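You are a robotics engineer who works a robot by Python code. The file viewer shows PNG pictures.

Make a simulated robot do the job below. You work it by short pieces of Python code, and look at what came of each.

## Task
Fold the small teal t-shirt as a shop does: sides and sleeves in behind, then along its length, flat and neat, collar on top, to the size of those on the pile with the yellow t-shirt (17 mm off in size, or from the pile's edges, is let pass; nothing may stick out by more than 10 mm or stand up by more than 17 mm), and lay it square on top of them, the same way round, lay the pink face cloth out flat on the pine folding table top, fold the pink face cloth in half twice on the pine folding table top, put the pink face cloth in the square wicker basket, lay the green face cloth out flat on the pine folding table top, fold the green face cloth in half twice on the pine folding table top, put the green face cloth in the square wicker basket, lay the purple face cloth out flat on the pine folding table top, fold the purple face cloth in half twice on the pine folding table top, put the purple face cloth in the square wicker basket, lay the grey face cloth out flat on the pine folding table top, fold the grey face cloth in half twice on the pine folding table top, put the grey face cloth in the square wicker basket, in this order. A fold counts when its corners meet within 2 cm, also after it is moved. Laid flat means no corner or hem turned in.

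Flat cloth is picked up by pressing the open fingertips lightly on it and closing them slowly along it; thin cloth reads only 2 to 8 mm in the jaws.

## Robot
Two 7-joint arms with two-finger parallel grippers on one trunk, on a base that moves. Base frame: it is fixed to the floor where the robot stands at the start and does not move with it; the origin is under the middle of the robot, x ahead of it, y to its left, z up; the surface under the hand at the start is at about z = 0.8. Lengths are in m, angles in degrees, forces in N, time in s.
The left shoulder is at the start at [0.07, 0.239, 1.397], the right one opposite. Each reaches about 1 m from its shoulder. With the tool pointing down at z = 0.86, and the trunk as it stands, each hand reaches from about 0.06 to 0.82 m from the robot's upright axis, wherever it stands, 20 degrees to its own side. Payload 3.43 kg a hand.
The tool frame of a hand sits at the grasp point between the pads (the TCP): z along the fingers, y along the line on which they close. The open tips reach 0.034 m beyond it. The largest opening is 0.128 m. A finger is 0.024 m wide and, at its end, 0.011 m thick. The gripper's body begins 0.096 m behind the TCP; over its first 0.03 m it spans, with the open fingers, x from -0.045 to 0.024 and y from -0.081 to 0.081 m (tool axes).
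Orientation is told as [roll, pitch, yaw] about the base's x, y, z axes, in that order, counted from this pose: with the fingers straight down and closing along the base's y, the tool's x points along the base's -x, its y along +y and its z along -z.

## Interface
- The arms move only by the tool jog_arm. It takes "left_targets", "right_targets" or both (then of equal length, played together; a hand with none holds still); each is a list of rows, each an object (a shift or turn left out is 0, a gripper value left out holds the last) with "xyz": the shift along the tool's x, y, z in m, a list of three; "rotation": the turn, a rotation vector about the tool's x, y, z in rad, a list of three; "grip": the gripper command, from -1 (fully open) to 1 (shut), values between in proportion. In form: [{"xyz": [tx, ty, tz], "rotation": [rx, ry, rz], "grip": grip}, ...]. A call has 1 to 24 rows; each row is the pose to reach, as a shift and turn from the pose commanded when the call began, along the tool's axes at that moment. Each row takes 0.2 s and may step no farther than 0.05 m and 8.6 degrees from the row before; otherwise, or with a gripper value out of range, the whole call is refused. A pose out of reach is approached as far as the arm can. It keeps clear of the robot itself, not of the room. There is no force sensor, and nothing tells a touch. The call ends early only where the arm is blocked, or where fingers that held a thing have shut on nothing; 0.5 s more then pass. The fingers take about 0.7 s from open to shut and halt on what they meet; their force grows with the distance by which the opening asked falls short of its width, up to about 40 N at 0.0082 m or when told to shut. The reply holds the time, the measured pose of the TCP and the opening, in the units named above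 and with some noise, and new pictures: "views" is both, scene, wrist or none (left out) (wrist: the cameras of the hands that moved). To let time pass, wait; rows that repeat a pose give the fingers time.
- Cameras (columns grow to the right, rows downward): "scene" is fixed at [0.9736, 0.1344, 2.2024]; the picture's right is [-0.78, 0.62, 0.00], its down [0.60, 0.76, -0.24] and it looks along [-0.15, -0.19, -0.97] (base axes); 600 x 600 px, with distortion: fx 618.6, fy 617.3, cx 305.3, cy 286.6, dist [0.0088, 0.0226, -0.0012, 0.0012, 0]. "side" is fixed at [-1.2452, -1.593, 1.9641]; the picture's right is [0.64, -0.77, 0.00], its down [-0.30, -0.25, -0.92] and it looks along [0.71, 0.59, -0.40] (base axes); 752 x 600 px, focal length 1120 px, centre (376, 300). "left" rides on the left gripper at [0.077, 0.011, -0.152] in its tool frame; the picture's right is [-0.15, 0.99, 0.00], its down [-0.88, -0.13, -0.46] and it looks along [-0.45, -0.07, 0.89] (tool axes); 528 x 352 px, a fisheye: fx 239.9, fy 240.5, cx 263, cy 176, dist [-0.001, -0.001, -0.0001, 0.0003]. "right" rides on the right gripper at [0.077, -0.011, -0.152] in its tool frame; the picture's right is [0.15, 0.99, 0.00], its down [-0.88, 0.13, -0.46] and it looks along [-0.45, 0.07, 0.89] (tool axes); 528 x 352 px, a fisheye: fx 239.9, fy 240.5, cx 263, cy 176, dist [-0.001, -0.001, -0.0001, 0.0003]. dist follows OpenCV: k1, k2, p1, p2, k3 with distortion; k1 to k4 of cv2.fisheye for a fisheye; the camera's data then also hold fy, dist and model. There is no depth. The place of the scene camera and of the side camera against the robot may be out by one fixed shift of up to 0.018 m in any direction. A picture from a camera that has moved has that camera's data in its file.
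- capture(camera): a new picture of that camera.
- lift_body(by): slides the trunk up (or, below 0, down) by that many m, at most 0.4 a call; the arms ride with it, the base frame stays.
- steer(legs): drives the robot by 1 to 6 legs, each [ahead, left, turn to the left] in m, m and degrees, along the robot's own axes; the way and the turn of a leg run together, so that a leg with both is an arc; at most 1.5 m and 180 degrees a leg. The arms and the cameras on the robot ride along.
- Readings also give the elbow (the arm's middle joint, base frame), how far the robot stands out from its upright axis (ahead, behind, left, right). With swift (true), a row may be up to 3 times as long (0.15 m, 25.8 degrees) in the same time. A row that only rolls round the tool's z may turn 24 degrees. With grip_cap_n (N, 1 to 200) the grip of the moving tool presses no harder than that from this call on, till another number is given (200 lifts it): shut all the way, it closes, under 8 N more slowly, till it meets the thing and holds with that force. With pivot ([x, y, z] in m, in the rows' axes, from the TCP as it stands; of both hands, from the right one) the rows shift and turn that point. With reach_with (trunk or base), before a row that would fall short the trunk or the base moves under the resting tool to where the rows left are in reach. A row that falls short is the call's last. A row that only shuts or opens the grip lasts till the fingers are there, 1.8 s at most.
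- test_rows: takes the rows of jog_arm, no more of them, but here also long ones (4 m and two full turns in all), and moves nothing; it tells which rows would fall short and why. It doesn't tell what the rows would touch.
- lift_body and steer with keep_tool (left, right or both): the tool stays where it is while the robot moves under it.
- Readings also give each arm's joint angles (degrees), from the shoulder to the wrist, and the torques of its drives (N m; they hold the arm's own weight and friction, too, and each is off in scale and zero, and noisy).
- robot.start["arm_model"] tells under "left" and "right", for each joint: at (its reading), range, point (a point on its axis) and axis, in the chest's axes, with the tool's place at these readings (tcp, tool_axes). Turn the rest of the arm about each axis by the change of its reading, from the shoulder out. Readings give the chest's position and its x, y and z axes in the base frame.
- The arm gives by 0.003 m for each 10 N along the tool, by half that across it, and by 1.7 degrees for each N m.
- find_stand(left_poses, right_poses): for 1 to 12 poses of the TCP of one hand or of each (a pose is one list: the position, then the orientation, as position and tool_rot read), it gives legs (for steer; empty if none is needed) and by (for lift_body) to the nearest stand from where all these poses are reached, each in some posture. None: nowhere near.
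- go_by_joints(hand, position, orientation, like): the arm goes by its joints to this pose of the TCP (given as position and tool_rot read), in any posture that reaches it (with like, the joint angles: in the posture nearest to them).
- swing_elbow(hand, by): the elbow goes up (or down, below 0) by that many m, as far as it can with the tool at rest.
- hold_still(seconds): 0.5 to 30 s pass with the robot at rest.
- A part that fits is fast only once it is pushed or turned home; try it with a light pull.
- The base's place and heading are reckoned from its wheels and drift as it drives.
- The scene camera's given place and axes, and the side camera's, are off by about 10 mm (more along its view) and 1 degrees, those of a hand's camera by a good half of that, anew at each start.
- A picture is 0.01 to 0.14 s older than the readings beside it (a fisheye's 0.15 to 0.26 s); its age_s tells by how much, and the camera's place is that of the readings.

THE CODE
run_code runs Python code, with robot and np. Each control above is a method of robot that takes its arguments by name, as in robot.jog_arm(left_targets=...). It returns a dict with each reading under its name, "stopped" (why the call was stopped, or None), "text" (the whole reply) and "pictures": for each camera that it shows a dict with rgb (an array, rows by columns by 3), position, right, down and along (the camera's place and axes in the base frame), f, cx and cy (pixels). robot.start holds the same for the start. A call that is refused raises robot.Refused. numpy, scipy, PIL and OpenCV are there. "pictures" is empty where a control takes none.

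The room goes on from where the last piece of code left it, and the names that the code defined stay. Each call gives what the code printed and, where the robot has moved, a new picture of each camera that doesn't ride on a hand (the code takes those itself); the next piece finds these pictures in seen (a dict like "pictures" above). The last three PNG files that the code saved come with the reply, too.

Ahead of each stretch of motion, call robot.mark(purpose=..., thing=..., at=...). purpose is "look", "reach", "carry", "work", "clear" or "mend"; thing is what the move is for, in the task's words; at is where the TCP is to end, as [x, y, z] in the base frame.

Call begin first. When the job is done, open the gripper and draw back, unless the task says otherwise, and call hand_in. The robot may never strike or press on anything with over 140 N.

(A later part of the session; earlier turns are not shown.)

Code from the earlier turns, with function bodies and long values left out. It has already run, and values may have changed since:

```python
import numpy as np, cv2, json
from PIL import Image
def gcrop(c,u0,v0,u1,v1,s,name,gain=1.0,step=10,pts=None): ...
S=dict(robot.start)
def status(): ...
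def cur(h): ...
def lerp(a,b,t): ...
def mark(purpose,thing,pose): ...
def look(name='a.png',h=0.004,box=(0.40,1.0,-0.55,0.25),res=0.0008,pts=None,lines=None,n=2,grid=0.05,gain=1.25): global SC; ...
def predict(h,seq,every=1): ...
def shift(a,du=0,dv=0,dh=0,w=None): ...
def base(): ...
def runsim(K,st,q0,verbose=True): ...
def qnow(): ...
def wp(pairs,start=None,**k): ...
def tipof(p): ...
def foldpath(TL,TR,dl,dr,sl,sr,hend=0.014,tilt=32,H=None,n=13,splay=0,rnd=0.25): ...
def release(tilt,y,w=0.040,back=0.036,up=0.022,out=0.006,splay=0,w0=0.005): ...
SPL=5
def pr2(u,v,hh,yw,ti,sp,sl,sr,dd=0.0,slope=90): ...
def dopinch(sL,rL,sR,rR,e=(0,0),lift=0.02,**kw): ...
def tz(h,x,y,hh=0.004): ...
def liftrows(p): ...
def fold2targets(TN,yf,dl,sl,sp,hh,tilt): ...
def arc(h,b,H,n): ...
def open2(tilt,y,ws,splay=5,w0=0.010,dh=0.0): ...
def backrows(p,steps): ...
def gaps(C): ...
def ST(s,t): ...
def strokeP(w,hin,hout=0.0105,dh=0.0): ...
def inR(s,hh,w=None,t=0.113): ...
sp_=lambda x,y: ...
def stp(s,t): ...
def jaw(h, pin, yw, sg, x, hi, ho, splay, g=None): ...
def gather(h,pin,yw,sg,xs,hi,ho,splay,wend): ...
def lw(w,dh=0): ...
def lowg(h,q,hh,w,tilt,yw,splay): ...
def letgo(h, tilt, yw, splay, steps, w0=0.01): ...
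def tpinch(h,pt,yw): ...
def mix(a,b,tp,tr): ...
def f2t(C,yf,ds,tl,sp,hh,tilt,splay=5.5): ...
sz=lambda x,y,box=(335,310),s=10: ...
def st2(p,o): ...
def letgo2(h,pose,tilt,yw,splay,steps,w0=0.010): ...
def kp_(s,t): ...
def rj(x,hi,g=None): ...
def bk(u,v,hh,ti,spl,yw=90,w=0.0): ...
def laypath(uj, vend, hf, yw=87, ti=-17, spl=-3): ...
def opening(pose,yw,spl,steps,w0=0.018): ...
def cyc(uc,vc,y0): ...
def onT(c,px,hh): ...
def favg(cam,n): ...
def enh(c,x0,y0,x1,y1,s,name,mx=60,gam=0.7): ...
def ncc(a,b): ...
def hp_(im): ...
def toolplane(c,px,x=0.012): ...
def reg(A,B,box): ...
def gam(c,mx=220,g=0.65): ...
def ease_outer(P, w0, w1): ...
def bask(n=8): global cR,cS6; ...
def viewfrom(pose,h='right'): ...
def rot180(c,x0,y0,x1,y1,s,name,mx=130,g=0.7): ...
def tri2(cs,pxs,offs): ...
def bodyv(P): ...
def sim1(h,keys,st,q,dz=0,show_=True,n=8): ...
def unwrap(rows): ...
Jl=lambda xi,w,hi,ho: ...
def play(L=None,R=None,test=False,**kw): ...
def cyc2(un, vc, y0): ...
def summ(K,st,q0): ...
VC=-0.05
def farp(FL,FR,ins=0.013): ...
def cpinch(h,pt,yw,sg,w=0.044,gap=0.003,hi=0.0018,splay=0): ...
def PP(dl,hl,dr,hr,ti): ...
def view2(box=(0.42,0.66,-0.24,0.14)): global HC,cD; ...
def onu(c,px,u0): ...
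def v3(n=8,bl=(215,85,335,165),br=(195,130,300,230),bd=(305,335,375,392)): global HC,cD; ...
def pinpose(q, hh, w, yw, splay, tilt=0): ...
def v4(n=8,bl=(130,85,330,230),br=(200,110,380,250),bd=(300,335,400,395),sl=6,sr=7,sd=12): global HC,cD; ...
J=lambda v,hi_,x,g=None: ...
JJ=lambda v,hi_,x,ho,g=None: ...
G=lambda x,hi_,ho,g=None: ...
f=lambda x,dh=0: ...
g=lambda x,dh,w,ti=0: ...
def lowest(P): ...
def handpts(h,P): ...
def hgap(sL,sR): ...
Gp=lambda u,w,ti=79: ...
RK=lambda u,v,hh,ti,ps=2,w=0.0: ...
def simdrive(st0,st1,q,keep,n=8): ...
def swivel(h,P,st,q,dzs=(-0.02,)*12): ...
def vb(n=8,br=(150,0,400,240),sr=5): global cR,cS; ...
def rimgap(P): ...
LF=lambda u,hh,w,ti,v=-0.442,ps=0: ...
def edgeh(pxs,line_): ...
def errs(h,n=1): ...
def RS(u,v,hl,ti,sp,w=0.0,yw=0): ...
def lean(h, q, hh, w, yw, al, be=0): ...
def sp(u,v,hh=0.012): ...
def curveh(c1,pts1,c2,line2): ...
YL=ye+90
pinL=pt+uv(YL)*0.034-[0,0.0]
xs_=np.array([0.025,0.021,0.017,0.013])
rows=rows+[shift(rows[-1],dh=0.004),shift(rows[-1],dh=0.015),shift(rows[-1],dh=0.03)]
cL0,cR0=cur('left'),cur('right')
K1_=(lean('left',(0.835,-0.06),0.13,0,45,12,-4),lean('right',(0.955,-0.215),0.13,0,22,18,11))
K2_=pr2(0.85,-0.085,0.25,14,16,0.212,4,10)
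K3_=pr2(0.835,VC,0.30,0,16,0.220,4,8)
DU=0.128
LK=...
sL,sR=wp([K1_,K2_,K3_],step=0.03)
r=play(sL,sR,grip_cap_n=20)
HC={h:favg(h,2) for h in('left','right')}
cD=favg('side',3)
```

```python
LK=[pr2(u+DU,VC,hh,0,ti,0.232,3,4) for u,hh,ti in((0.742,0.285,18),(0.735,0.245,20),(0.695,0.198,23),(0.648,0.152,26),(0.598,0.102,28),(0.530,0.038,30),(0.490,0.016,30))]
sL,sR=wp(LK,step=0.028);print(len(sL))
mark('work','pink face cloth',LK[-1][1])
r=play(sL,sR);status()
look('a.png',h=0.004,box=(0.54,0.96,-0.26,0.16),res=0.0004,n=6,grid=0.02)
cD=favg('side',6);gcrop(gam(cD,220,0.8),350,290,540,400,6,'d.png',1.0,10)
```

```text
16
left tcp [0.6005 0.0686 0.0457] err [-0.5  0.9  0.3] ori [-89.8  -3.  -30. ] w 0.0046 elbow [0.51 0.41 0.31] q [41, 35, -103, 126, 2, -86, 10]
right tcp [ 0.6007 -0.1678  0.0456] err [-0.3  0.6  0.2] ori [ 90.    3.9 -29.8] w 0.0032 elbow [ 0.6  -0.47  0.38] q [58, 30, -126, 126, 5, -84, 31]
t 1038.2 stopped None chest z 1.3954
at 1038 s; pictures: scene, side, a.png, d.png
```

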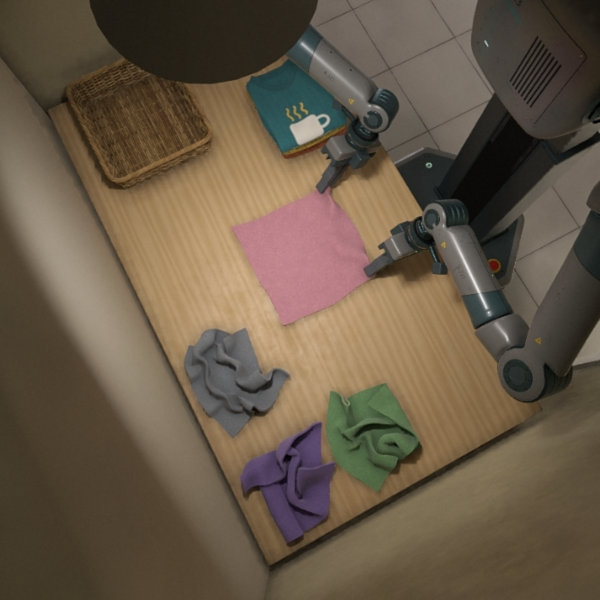

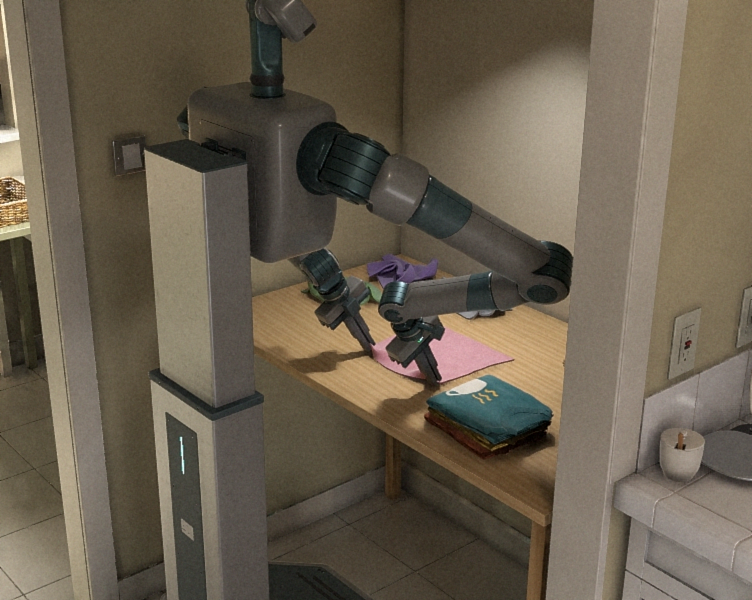

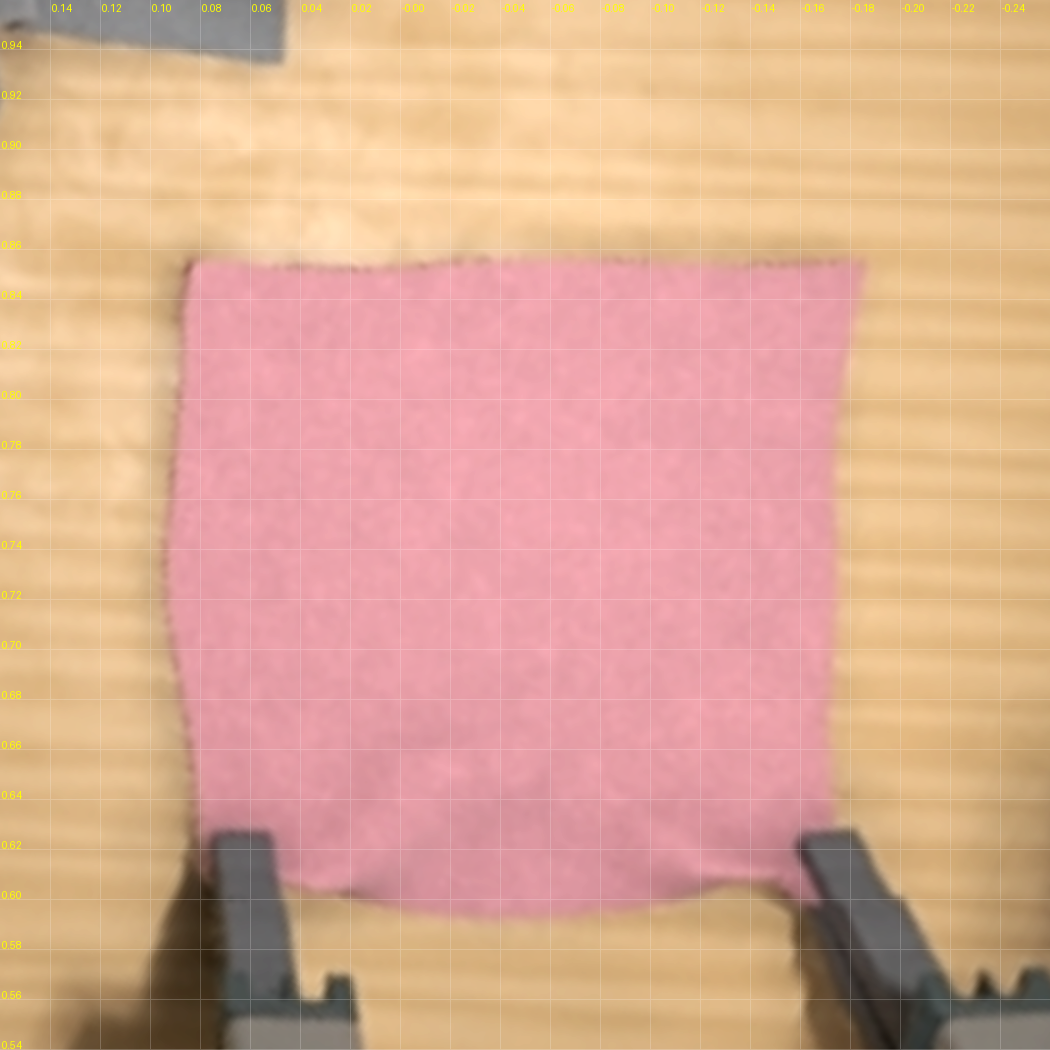

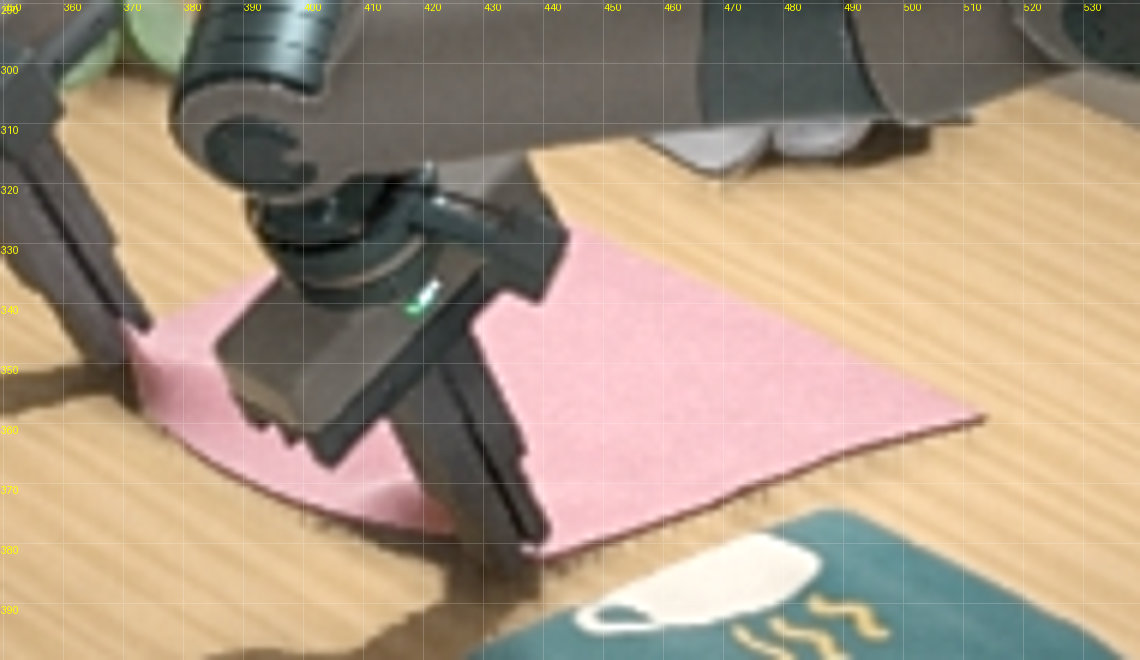

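```python
rel=release(30,0)
FL=np.array([0.855,0.083]);FR=np.array([0.855,-0.1865])
aL=cpinch('left',FL-[0,0.013],0,1);aR=cpinch('right',FR+[0,0.013],0,1)
hov=(shift(aL[0],dh=0.05),shift(aR[0],dh=0.05))
st_=(rel[0][-1],rel[1][-1])
mid=tuple(shift(lerp(a,b,0.25),dh=0.025) for a,b in zip(st_,hov))
sL,sR=wp([mid,hov],start=st_,step=0.04)
runsim([('c',(cur('left'),cur('right'))),('r',st_),('h',hov),('p',(aL[0],aR[0]))],base(),qnow())
mark('clear','pink face cloth',st_[1]);r=play(rel[0],rel[1],grip_cap_n=30)
mark('reach','pink face cloth',aR[0]);r=play(sL,sR);status()
HC={h:favg(h,6) for h in('left','right')}
Image.fromarray(np.vstack([gam(HC[h],230,0.8)['rgb'] for h in('left','right')])).resize((1056,1408),Image.BICUBIC).save('h.png')
look('a.png',h=0.004,box=(0.54,0.96,-0.26,0.16),res=0.0004,n=6,grid=0.02)
cD=favg('side',6);gcrop(gam(cD,220,0.8),350,290,540,400,6,'d.png',1.0,10)
```

```text
c      | l el [0.52 0.41 0.31] q [40, 35, -103, 125, 2, -86, 10]  | r el [ 0.6  -0.47  0.38] q [57, 30, -126, 126, 5, -84, 31]  gap 0.162
r      | l el [0.52 0.4  0.31] q [41, 34, -102, 134, 4, -99, 11]  | r el [ 0.61 -0.46  0.38] q [59, 28, -124, 135, 10, -97, 32]  gap 0.148
h      | l el [0.65 0.32 0.41] q [62, 22, -87, 76, 69, -79, -34]  | r el [ 0.68 -0.41  0.49] q [76, 22, -113, 78, 85, -62, -30]  gap 0.148
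p      | l el [0.64 0.31 0.39] q [59, 19, -88, 70, 67, -74, -38]  | r el [ 0.68 -0.4   0.46] q [71, 19, -113, 71, 84, -59, -33]  gap 0.148
left tcp [0.838  0.0705 0.0851] err [0.1 0.5 0.6] ori [-90.2  -0.2   3.3] w 0.0426 elbow [0.64 0.32 0.4 ] q [61, 22, -84, 77, 67, -80, -35]
right tcp [ 0.8374 -0.1731  0.0854] err [-0.5  0.4  0.9] ori [90.   0.1  3.5] w 0.0432 elbow [ 0.68 -0.42  0.48] q [76, 22, -110, 78, 84, -64, -30]
t 1043.0 stopped None chest z 1.3962
at 1043 s; pictures: scene, side, h.png, a.png, d.png
```

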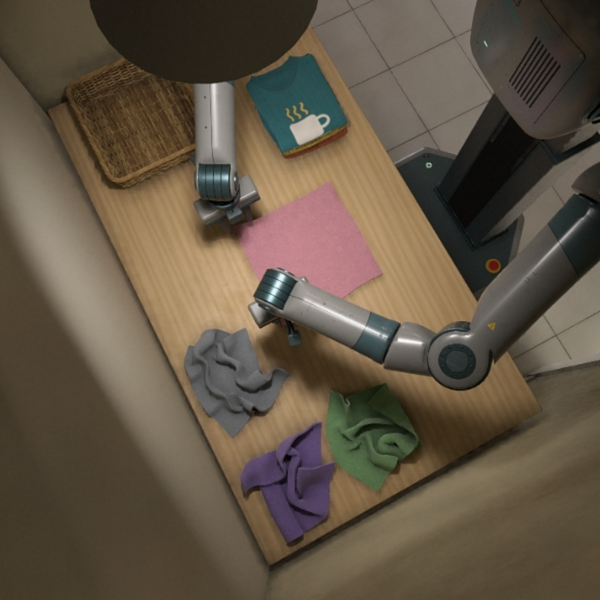

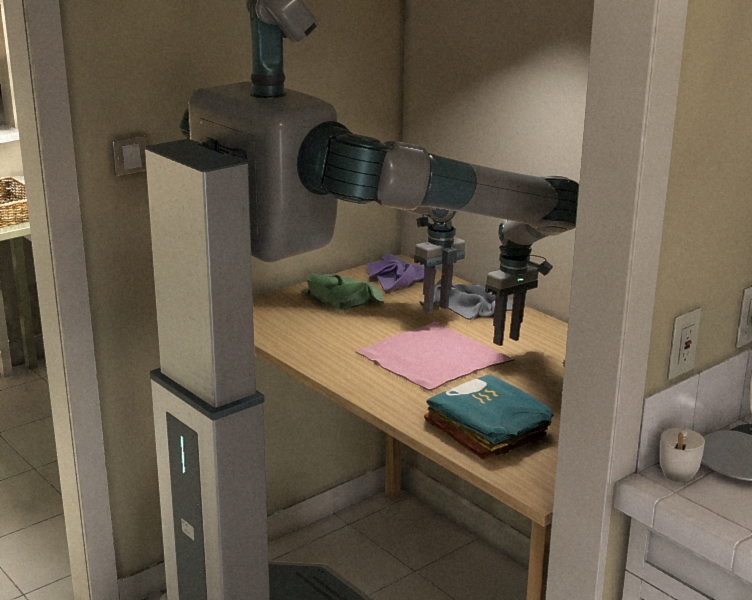

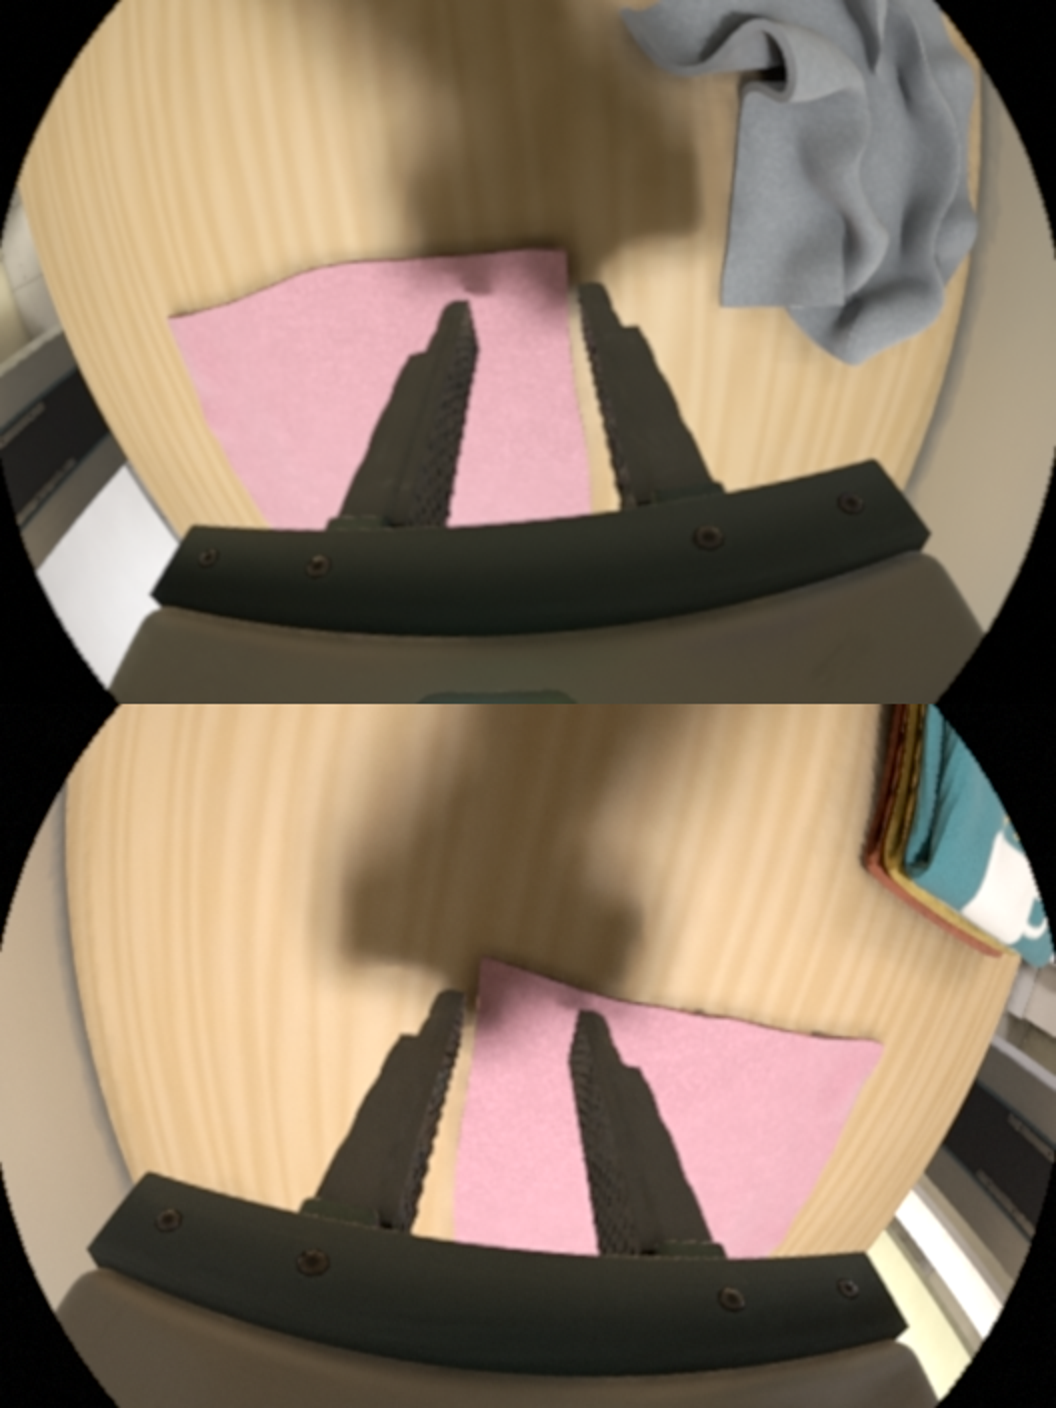

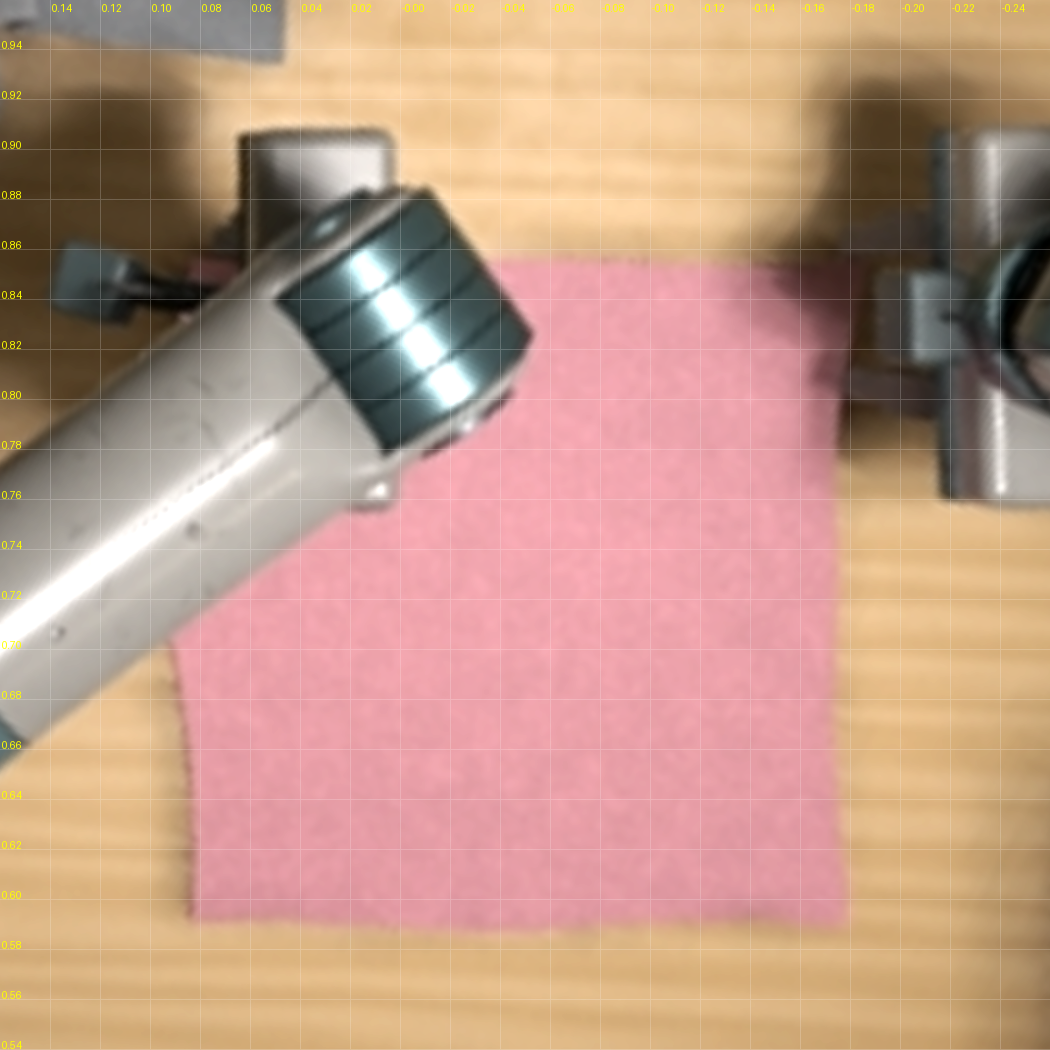

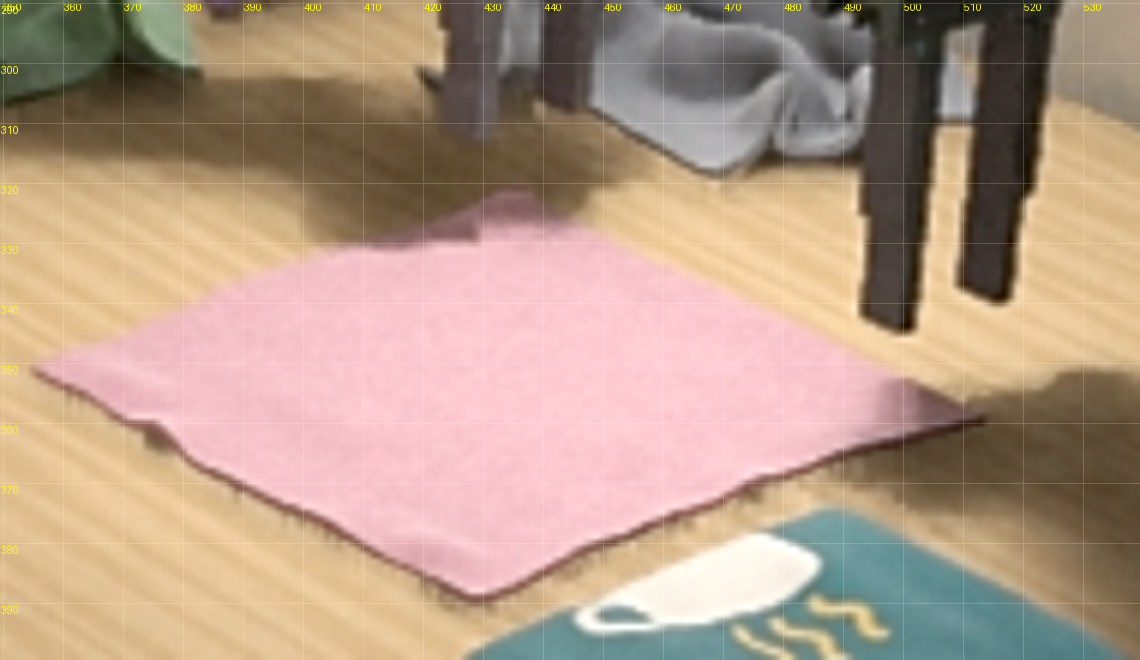

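```python
def refine(c,px,r=4):
    g_=cv2.cvtColor(c['f32'].astype(np.float32),cv2.COLOR_RGB2GRAY) if False else (c['f32'][...,2]-c['f32'][...,1]).astype(np.float32)
    p=np.array([[px]],np.float32);cv2.cornerSubPix(g_,p,(r,r),(-1,-1),(3,40,0.01));return p[0,0]
for nm,h,px in(('FL','left',(283,125)),('NL','left',(84.5,158.7)),('FR','right',(240.5,126)),('NR','right',(441,169.5)),('K1','left',(360.5,152))):
    q_=refine(HC[h],px);print(nm,q_,onT(HC[h],q_,0.004).round(4),onT(HC[h],px,0.004).round(4))
print([onT(HC['left'],p,0.004).round(4) for p in((250,126),(200,129.5),(165,132.5))],[onT(HC['right'],p,0.004).round(4) for p in((275,137),(320,150),(380,160))])
```

```text
FL [282.49097 124.35898] [0.8539 0.0829 0.004 ] [0.8543 0.0822 0.004 ]
NL [ 82.77066 158.78134] [0.5871 0.0841 0.004 ] [0.5909 0.0837 0.004 ]
FR [240.90263 125.17815] [ 0.8508 -0.1889  0.004 ] [ 0.8511 -0.1881  0.004 ]
NR [441.75525 170.41856] [ 0.5804 -0.1763  0.004 ] [ 0.5828 -0.1773  0.004 ]
K1 [360.29382 153.06615] [0.9323 0.0438 0.004 ] [0.9325 0.045  0.004 ]
[array([0.8222, 0.0854, 0.004 ]), array([0.7706, 0.0897, 0.004 ]), array([0.7302, 0.0935, 0.004 ])] [array([ 0.8166, -0.1815,  0.004 ]), array([ 0.7681, -0.1747,  0.004 ]), array([ 0.6924, -0.1745,  0.004 ])]
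at 1043 s; pictures: none, as the robot has not moved
```

```python
aL=cpinch('left',(0.8545,0.0675),0,1);aR=cpinch('right',(0.8548,-0.1705),0,1)
mark('reach','pink face cloth',aR[0])
r=dopinch(aL[0],aL[1],aR[0],aR[1],e=(-0.008,0),lift=0.022,grip_cap_n=20);status()
HC={h:favg(h,8) for h in('left','right')};cD=favg('side',8)
gcrop(gam(HC['left'],190,0.7),210,115,310,205,12,'e.png',1.0,5)
gcrop(gam(HC['right'],200,0.7),210,115,310,205,12,'f.png',1.0,5)
gcrop(gam(cD,220,0.8),400,290,540,380,8,'d.png',1.0,10)
```

```text
w 0.0049 0.0052 None
left tcp [0.8133 0.0683 0.0561] err [ 0.6  0.8 -1. ] ori [-90.    0.1   8.1] w 0.0049 elbow [0.63 0.32 0.39] q [59, 21, -85, 74, 70, -81, -36]
right tcp [ 0.8125 -0.1702  0.0573] err [-0.4  0.3  0.2] ori [89.9  0.   7.7] w 0.0052 elbow [ 0.67 -0.41  0.46] q [73, 21, -111, 76, 86, -64, -32]
t 1047.0 stopped None chest z 1.3954
at 1047 s; pictures: scene, side, e.png, f.png, d.png
```

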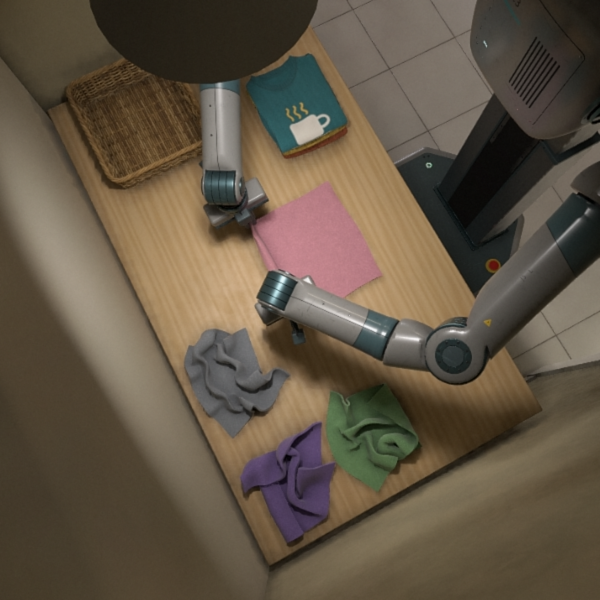

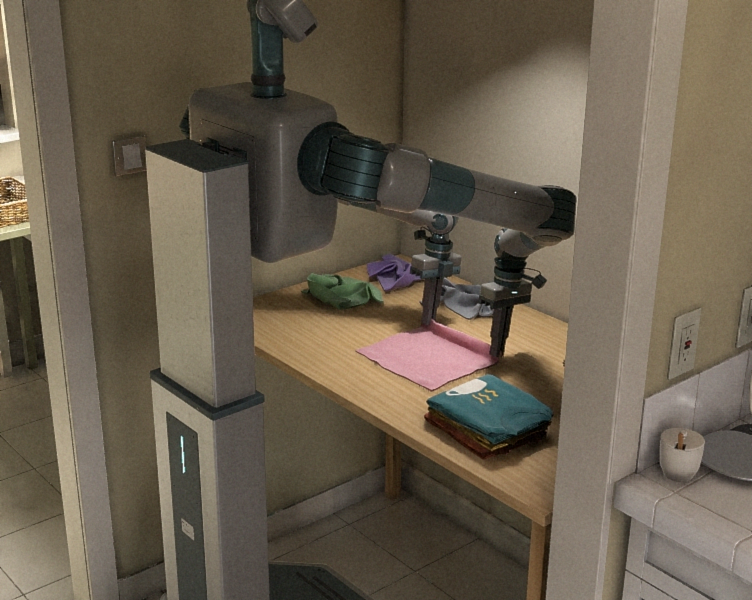

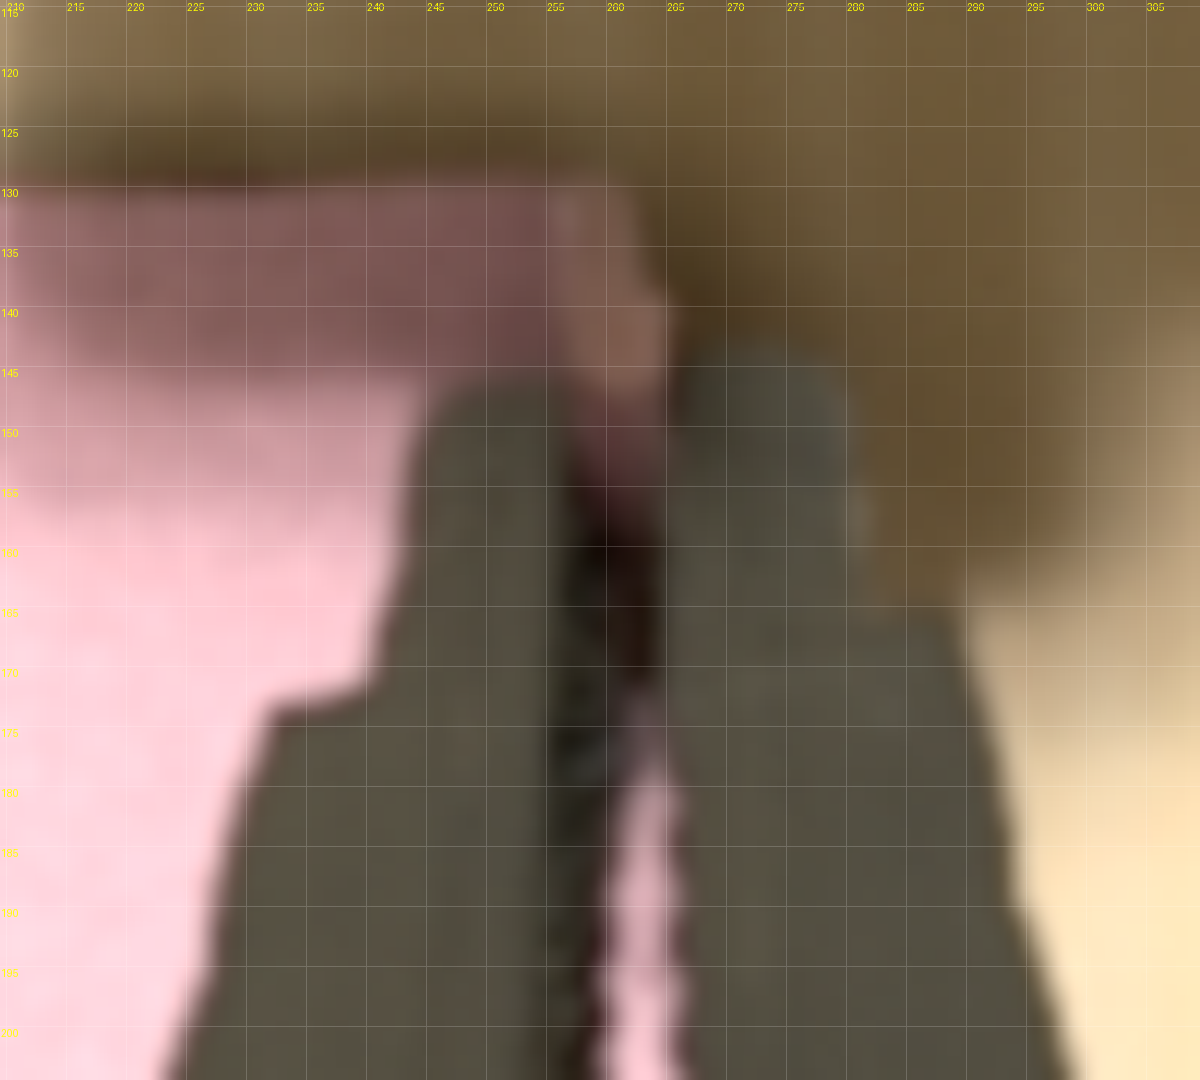

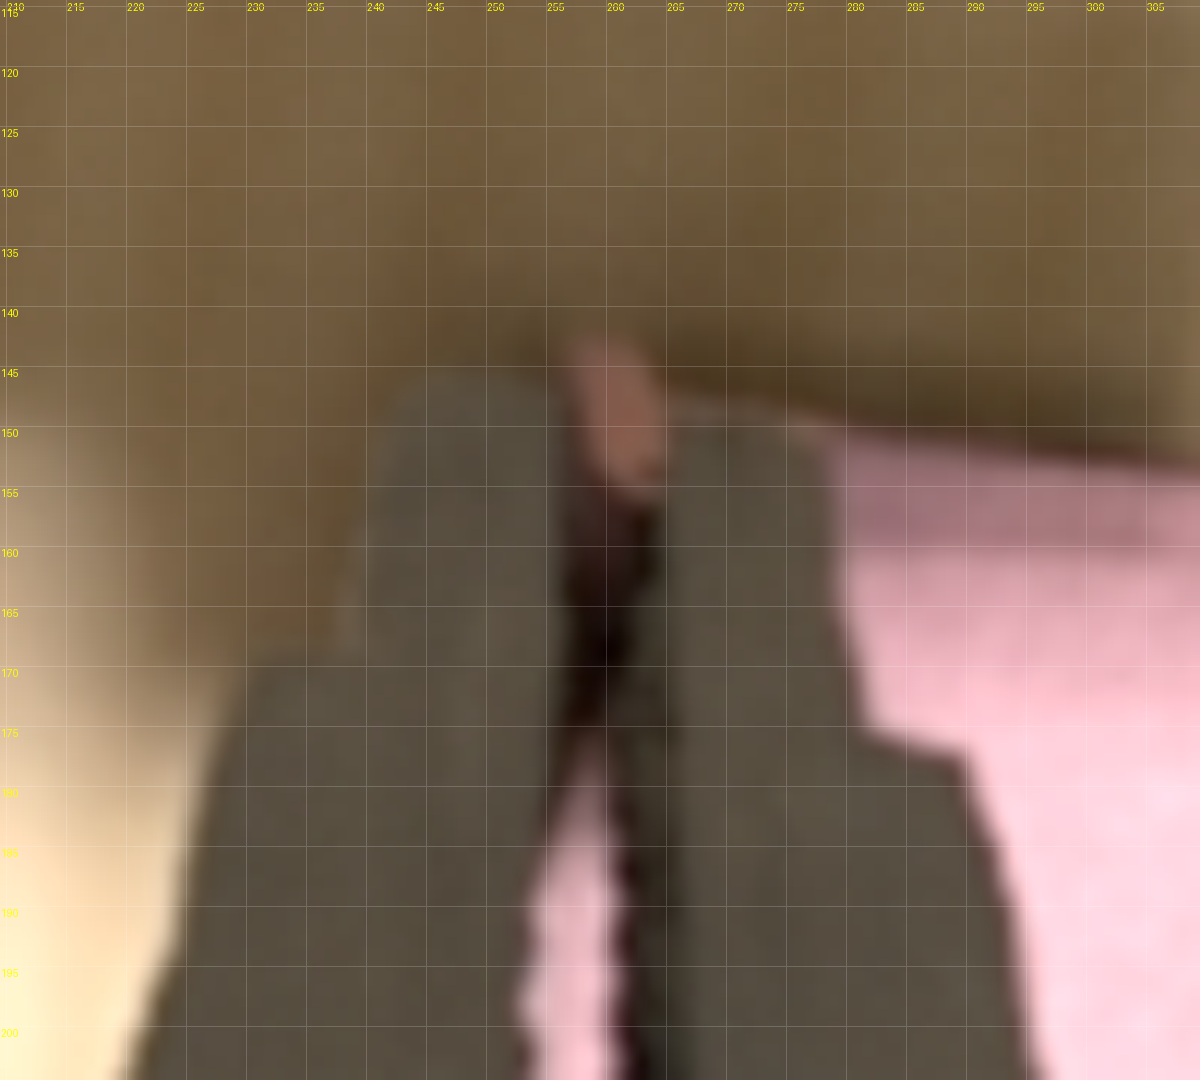

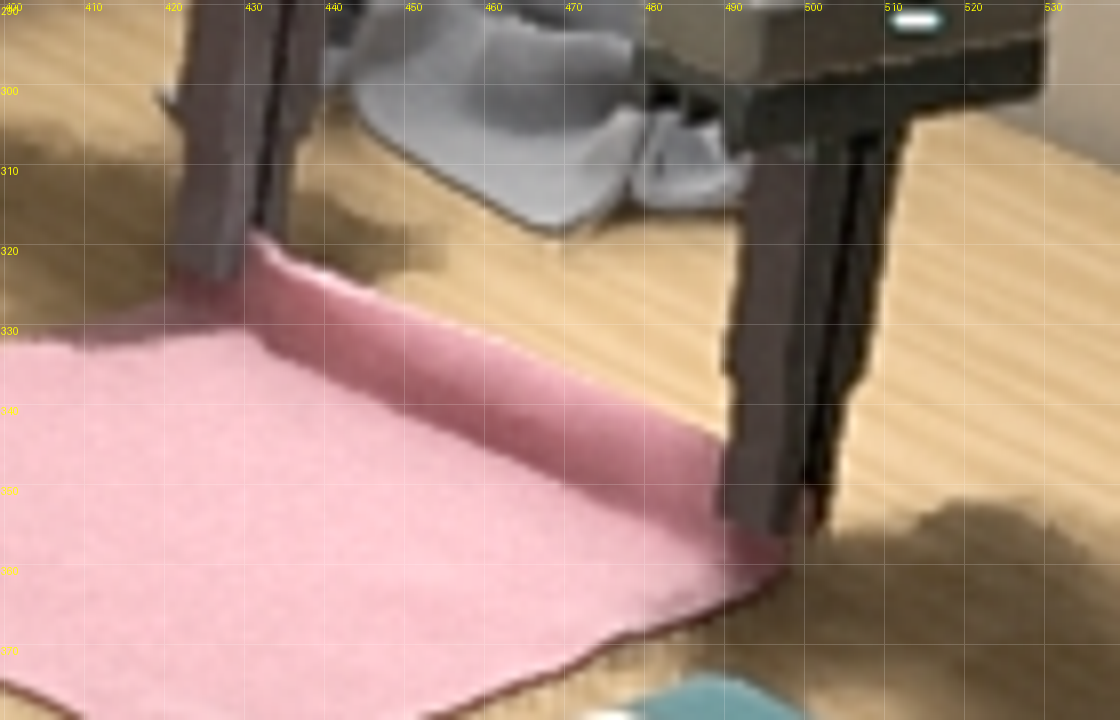

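```python
NL=np.array([0.592,0.084,0]);NR=np.array([0.590,-0.1790,0])
(sL,sR),y=foldpath(NL,NR,0.046,0.046,0.0065,0.019,hend=0.0155,tilt=32,H=0.068,n=12)
predict('left',sL);predict('right',sR)
mark('work','pink face cloth',sR[-1])
r=play(sL,sR);status()
HC={h:favg(h,8) for h in('left','right')};cD=favg('side',8)
gcrop(gam(HC['left'],200,0.7),190,80,400,215,6,'e.png',1.0,10)
gcrop(gam(HC['right'],210,0.7),130,80,340,215,6,'f.png',1.0,10)
look('a.png',h=0.008,box=(0.56,0.78,-0.23,0.14),res=0.0003,n=10,grid=0.02)
```

```text
yaw -0.4 targets {'left': array([0.63794924, 0.07715039]), 'right': array([ 0.63614315, -0.16035035])} H 0.068
left elbow v range 0.34 0.41 h min 0.31 end [0.52 0.41 0.31] q [41, 34, -102, 123, 2, -87, 9] res 0.0
right elbow v range -0.47 -0.43 h min 0.38 end [ 0.62 -0.44  0.38] q [59, 25, -126, 123, 9, -88, 33] res 0.0
left tcp [0.6203 0.0777 0.0447] err [0.3 0.4 0.4] ori [-90.2  -0.2 -32. ] w 0.0046 elbow [0.51 0.41 0.31] q [40, 34, -102, 124, 2, -88, 9]
right tcp [ 0.6176 -0.1595  0.045 ] err [-0.5  0.7  0.7] ori [ 89.8  -0.3 -31.7] w 0.0049 elbow [ 0.62 -0.45  0.38] q [59, 26, -125, 123, 9, -88, 32]
t 1050.0 stopped None chest z 1.3959
at 1050 s; pictures: scene, side, e.png, f.png, a.png
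```

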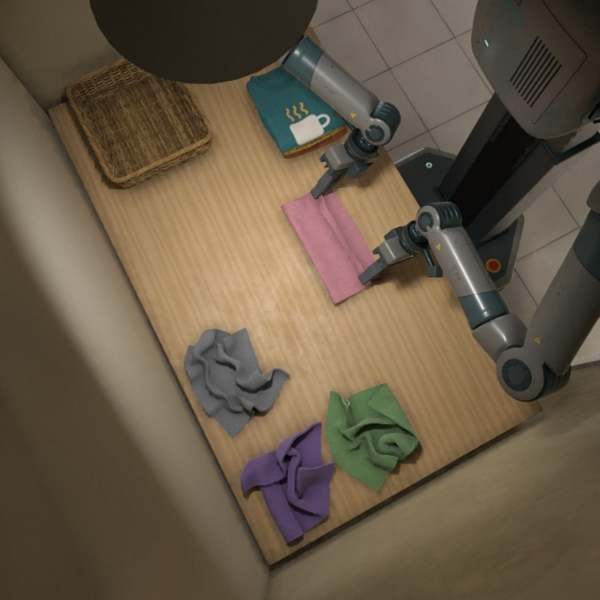

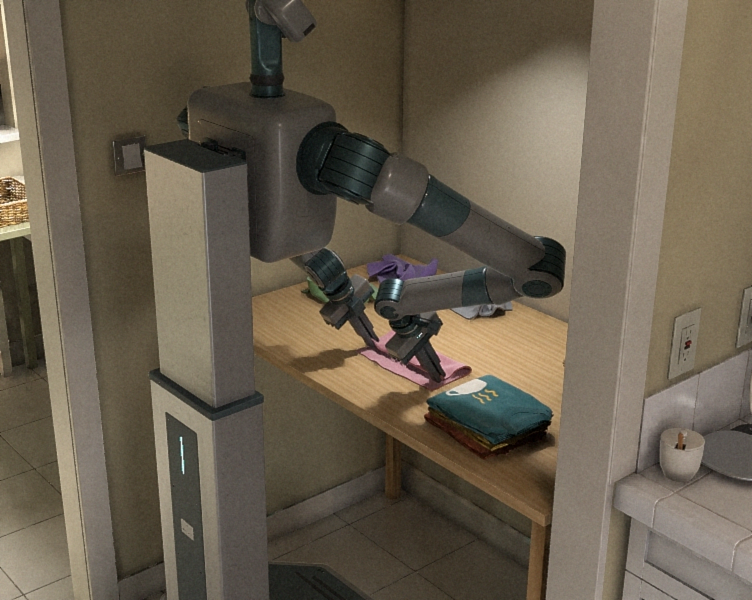

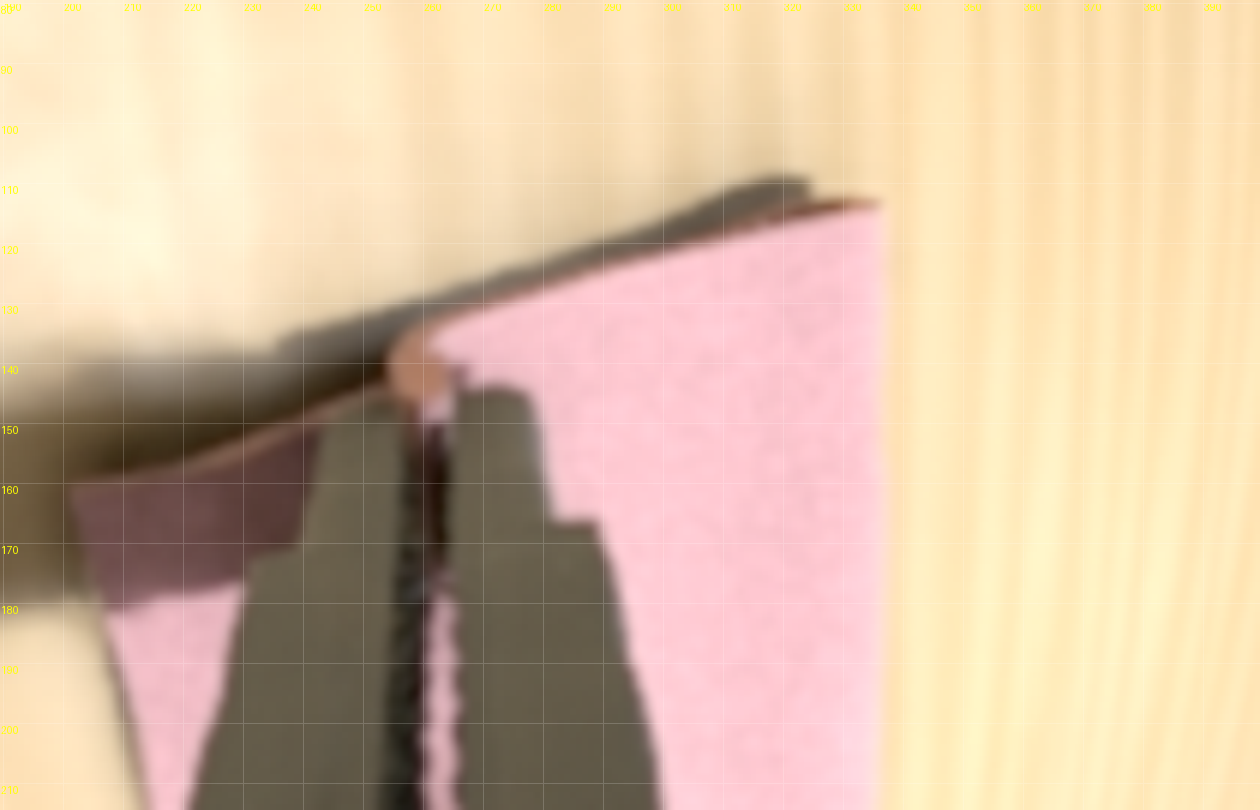

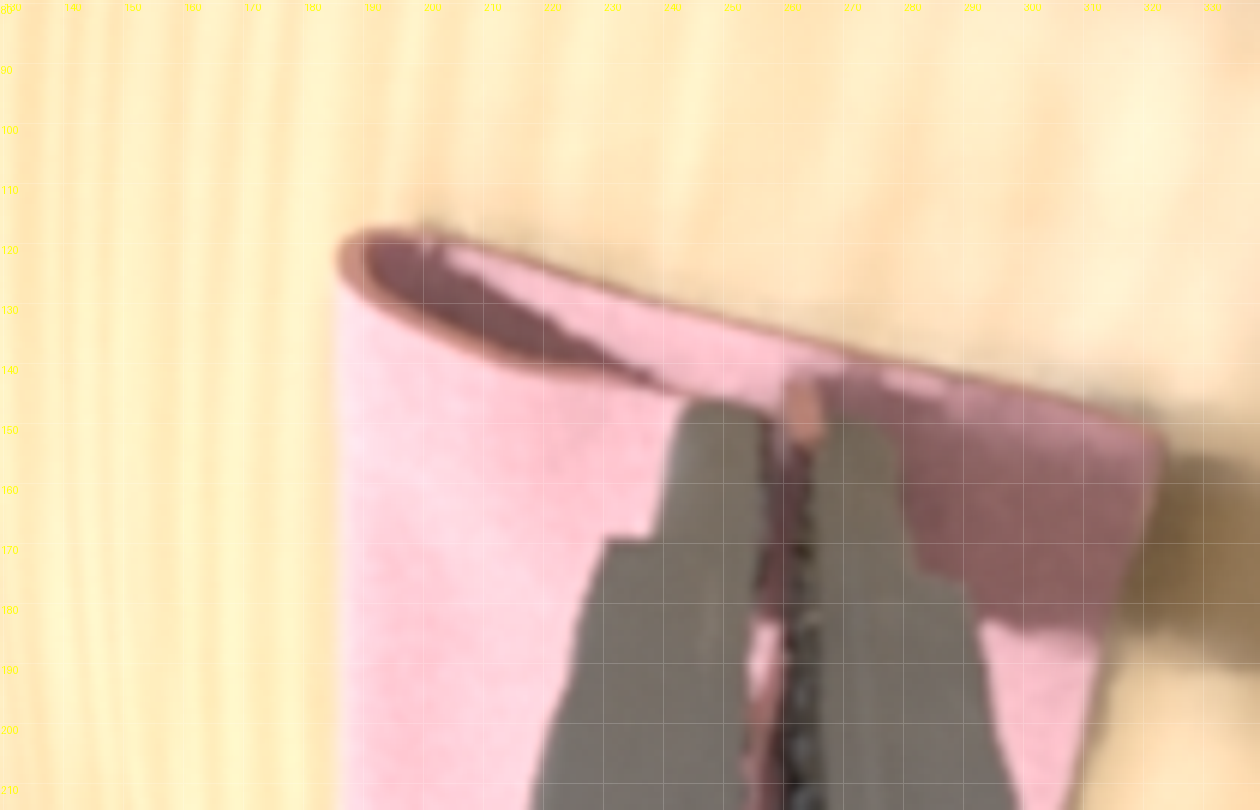

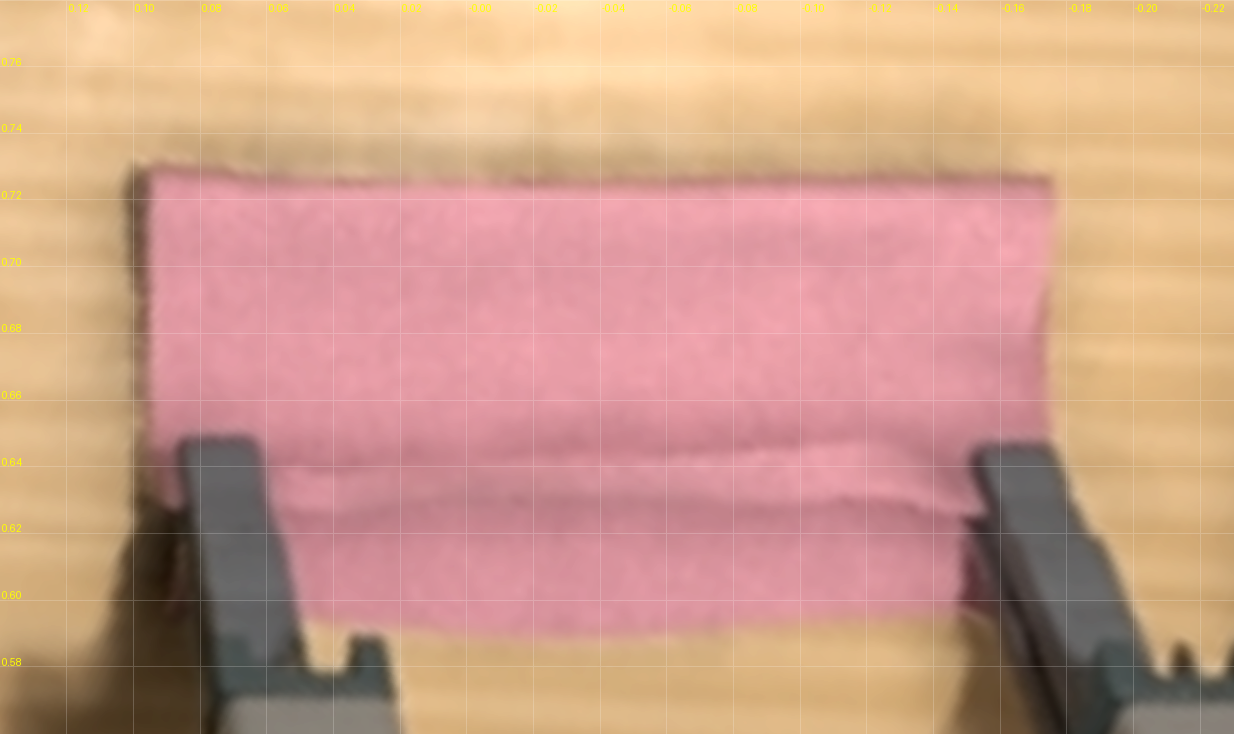

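```python
nl=onT(HC['left'],(201,160),0.004);cl_=onT(HC['left'],(336.5,113.5),0.009);nr=onT(HC['right'],(323.5,152),0.004);cr_=onT(HC['right'],(185.3,122),0.009)
print(nl.round(4),cl_.round(4),nr.round(4),cr_.round(4),cl_[0]-nl[0],cr_[0]-nr[0])
print('clamp tips seen',[onT(HC[h],px,0.0155).round(4) for h,px in(('left',(260,145)),('right',(260.5,147.5)))],tipof(cur('left')),tipof(cur('right')))
gcrop(gam(cD,220,0.8),410,350,490,400,14,'d.png',1.0,5)
```

```text
[0.5904 0.0896 0.004 ] [0.7343 0.0919 0.009 ] [ 0.5884 -0.1822  0.004 ] [ 0.7285 -0.17    0.009 ] 0.14389894772546208 0.1400535557502639
clamp tips seen [array([0.6369, 0.089 , 0.0155]), array([ 0.6344, -0.1731,  0.0155])] [0.63794924 0.07715039 0.0155    ] [ 0.63614315 -0.16035035  0.0155    ]
at 1050 s; pictures: d.png
```

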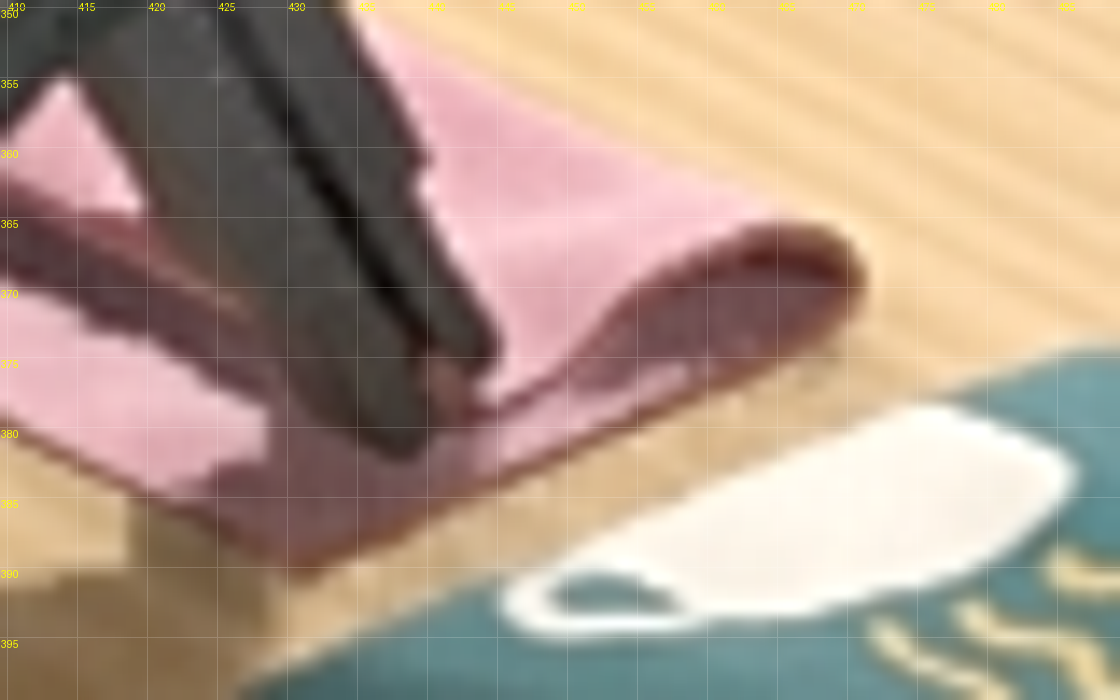

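```python
eL=shift(cur('left'),-0.008,0.003,-0.001);eR=shift(cur('right'),-0.006,-0.0005,-0.001)
mark('work','pink face cloth',eR)
r=play([eL,eL],[eR,eR])
rel=release(32,y,w=0.044,back=0.042,up=0.020)
mark('clear','pink face cloth',rel[1][-1]);r=play(rel[0],rel[1],grip_cap_n=30)
HC={h:favg(h,8) for h in('left','right')};cD=favg('side',8)
gcrop(gam(HC['left'],200,0.7),190,70,400,205,6,'e.png',1.0,10)
gcrop(gam(HC['right'],210,0.7),130,70,340,205,6,'f.png',1.0,10)
look('a.png',h=0.008,box=(0.56,0.78,-0.23,0.14),res=0.0003,n=10,grid=0.02)
```

```text
at 1053 s; pictures: scene, side, e.png, f.png, a.png
```

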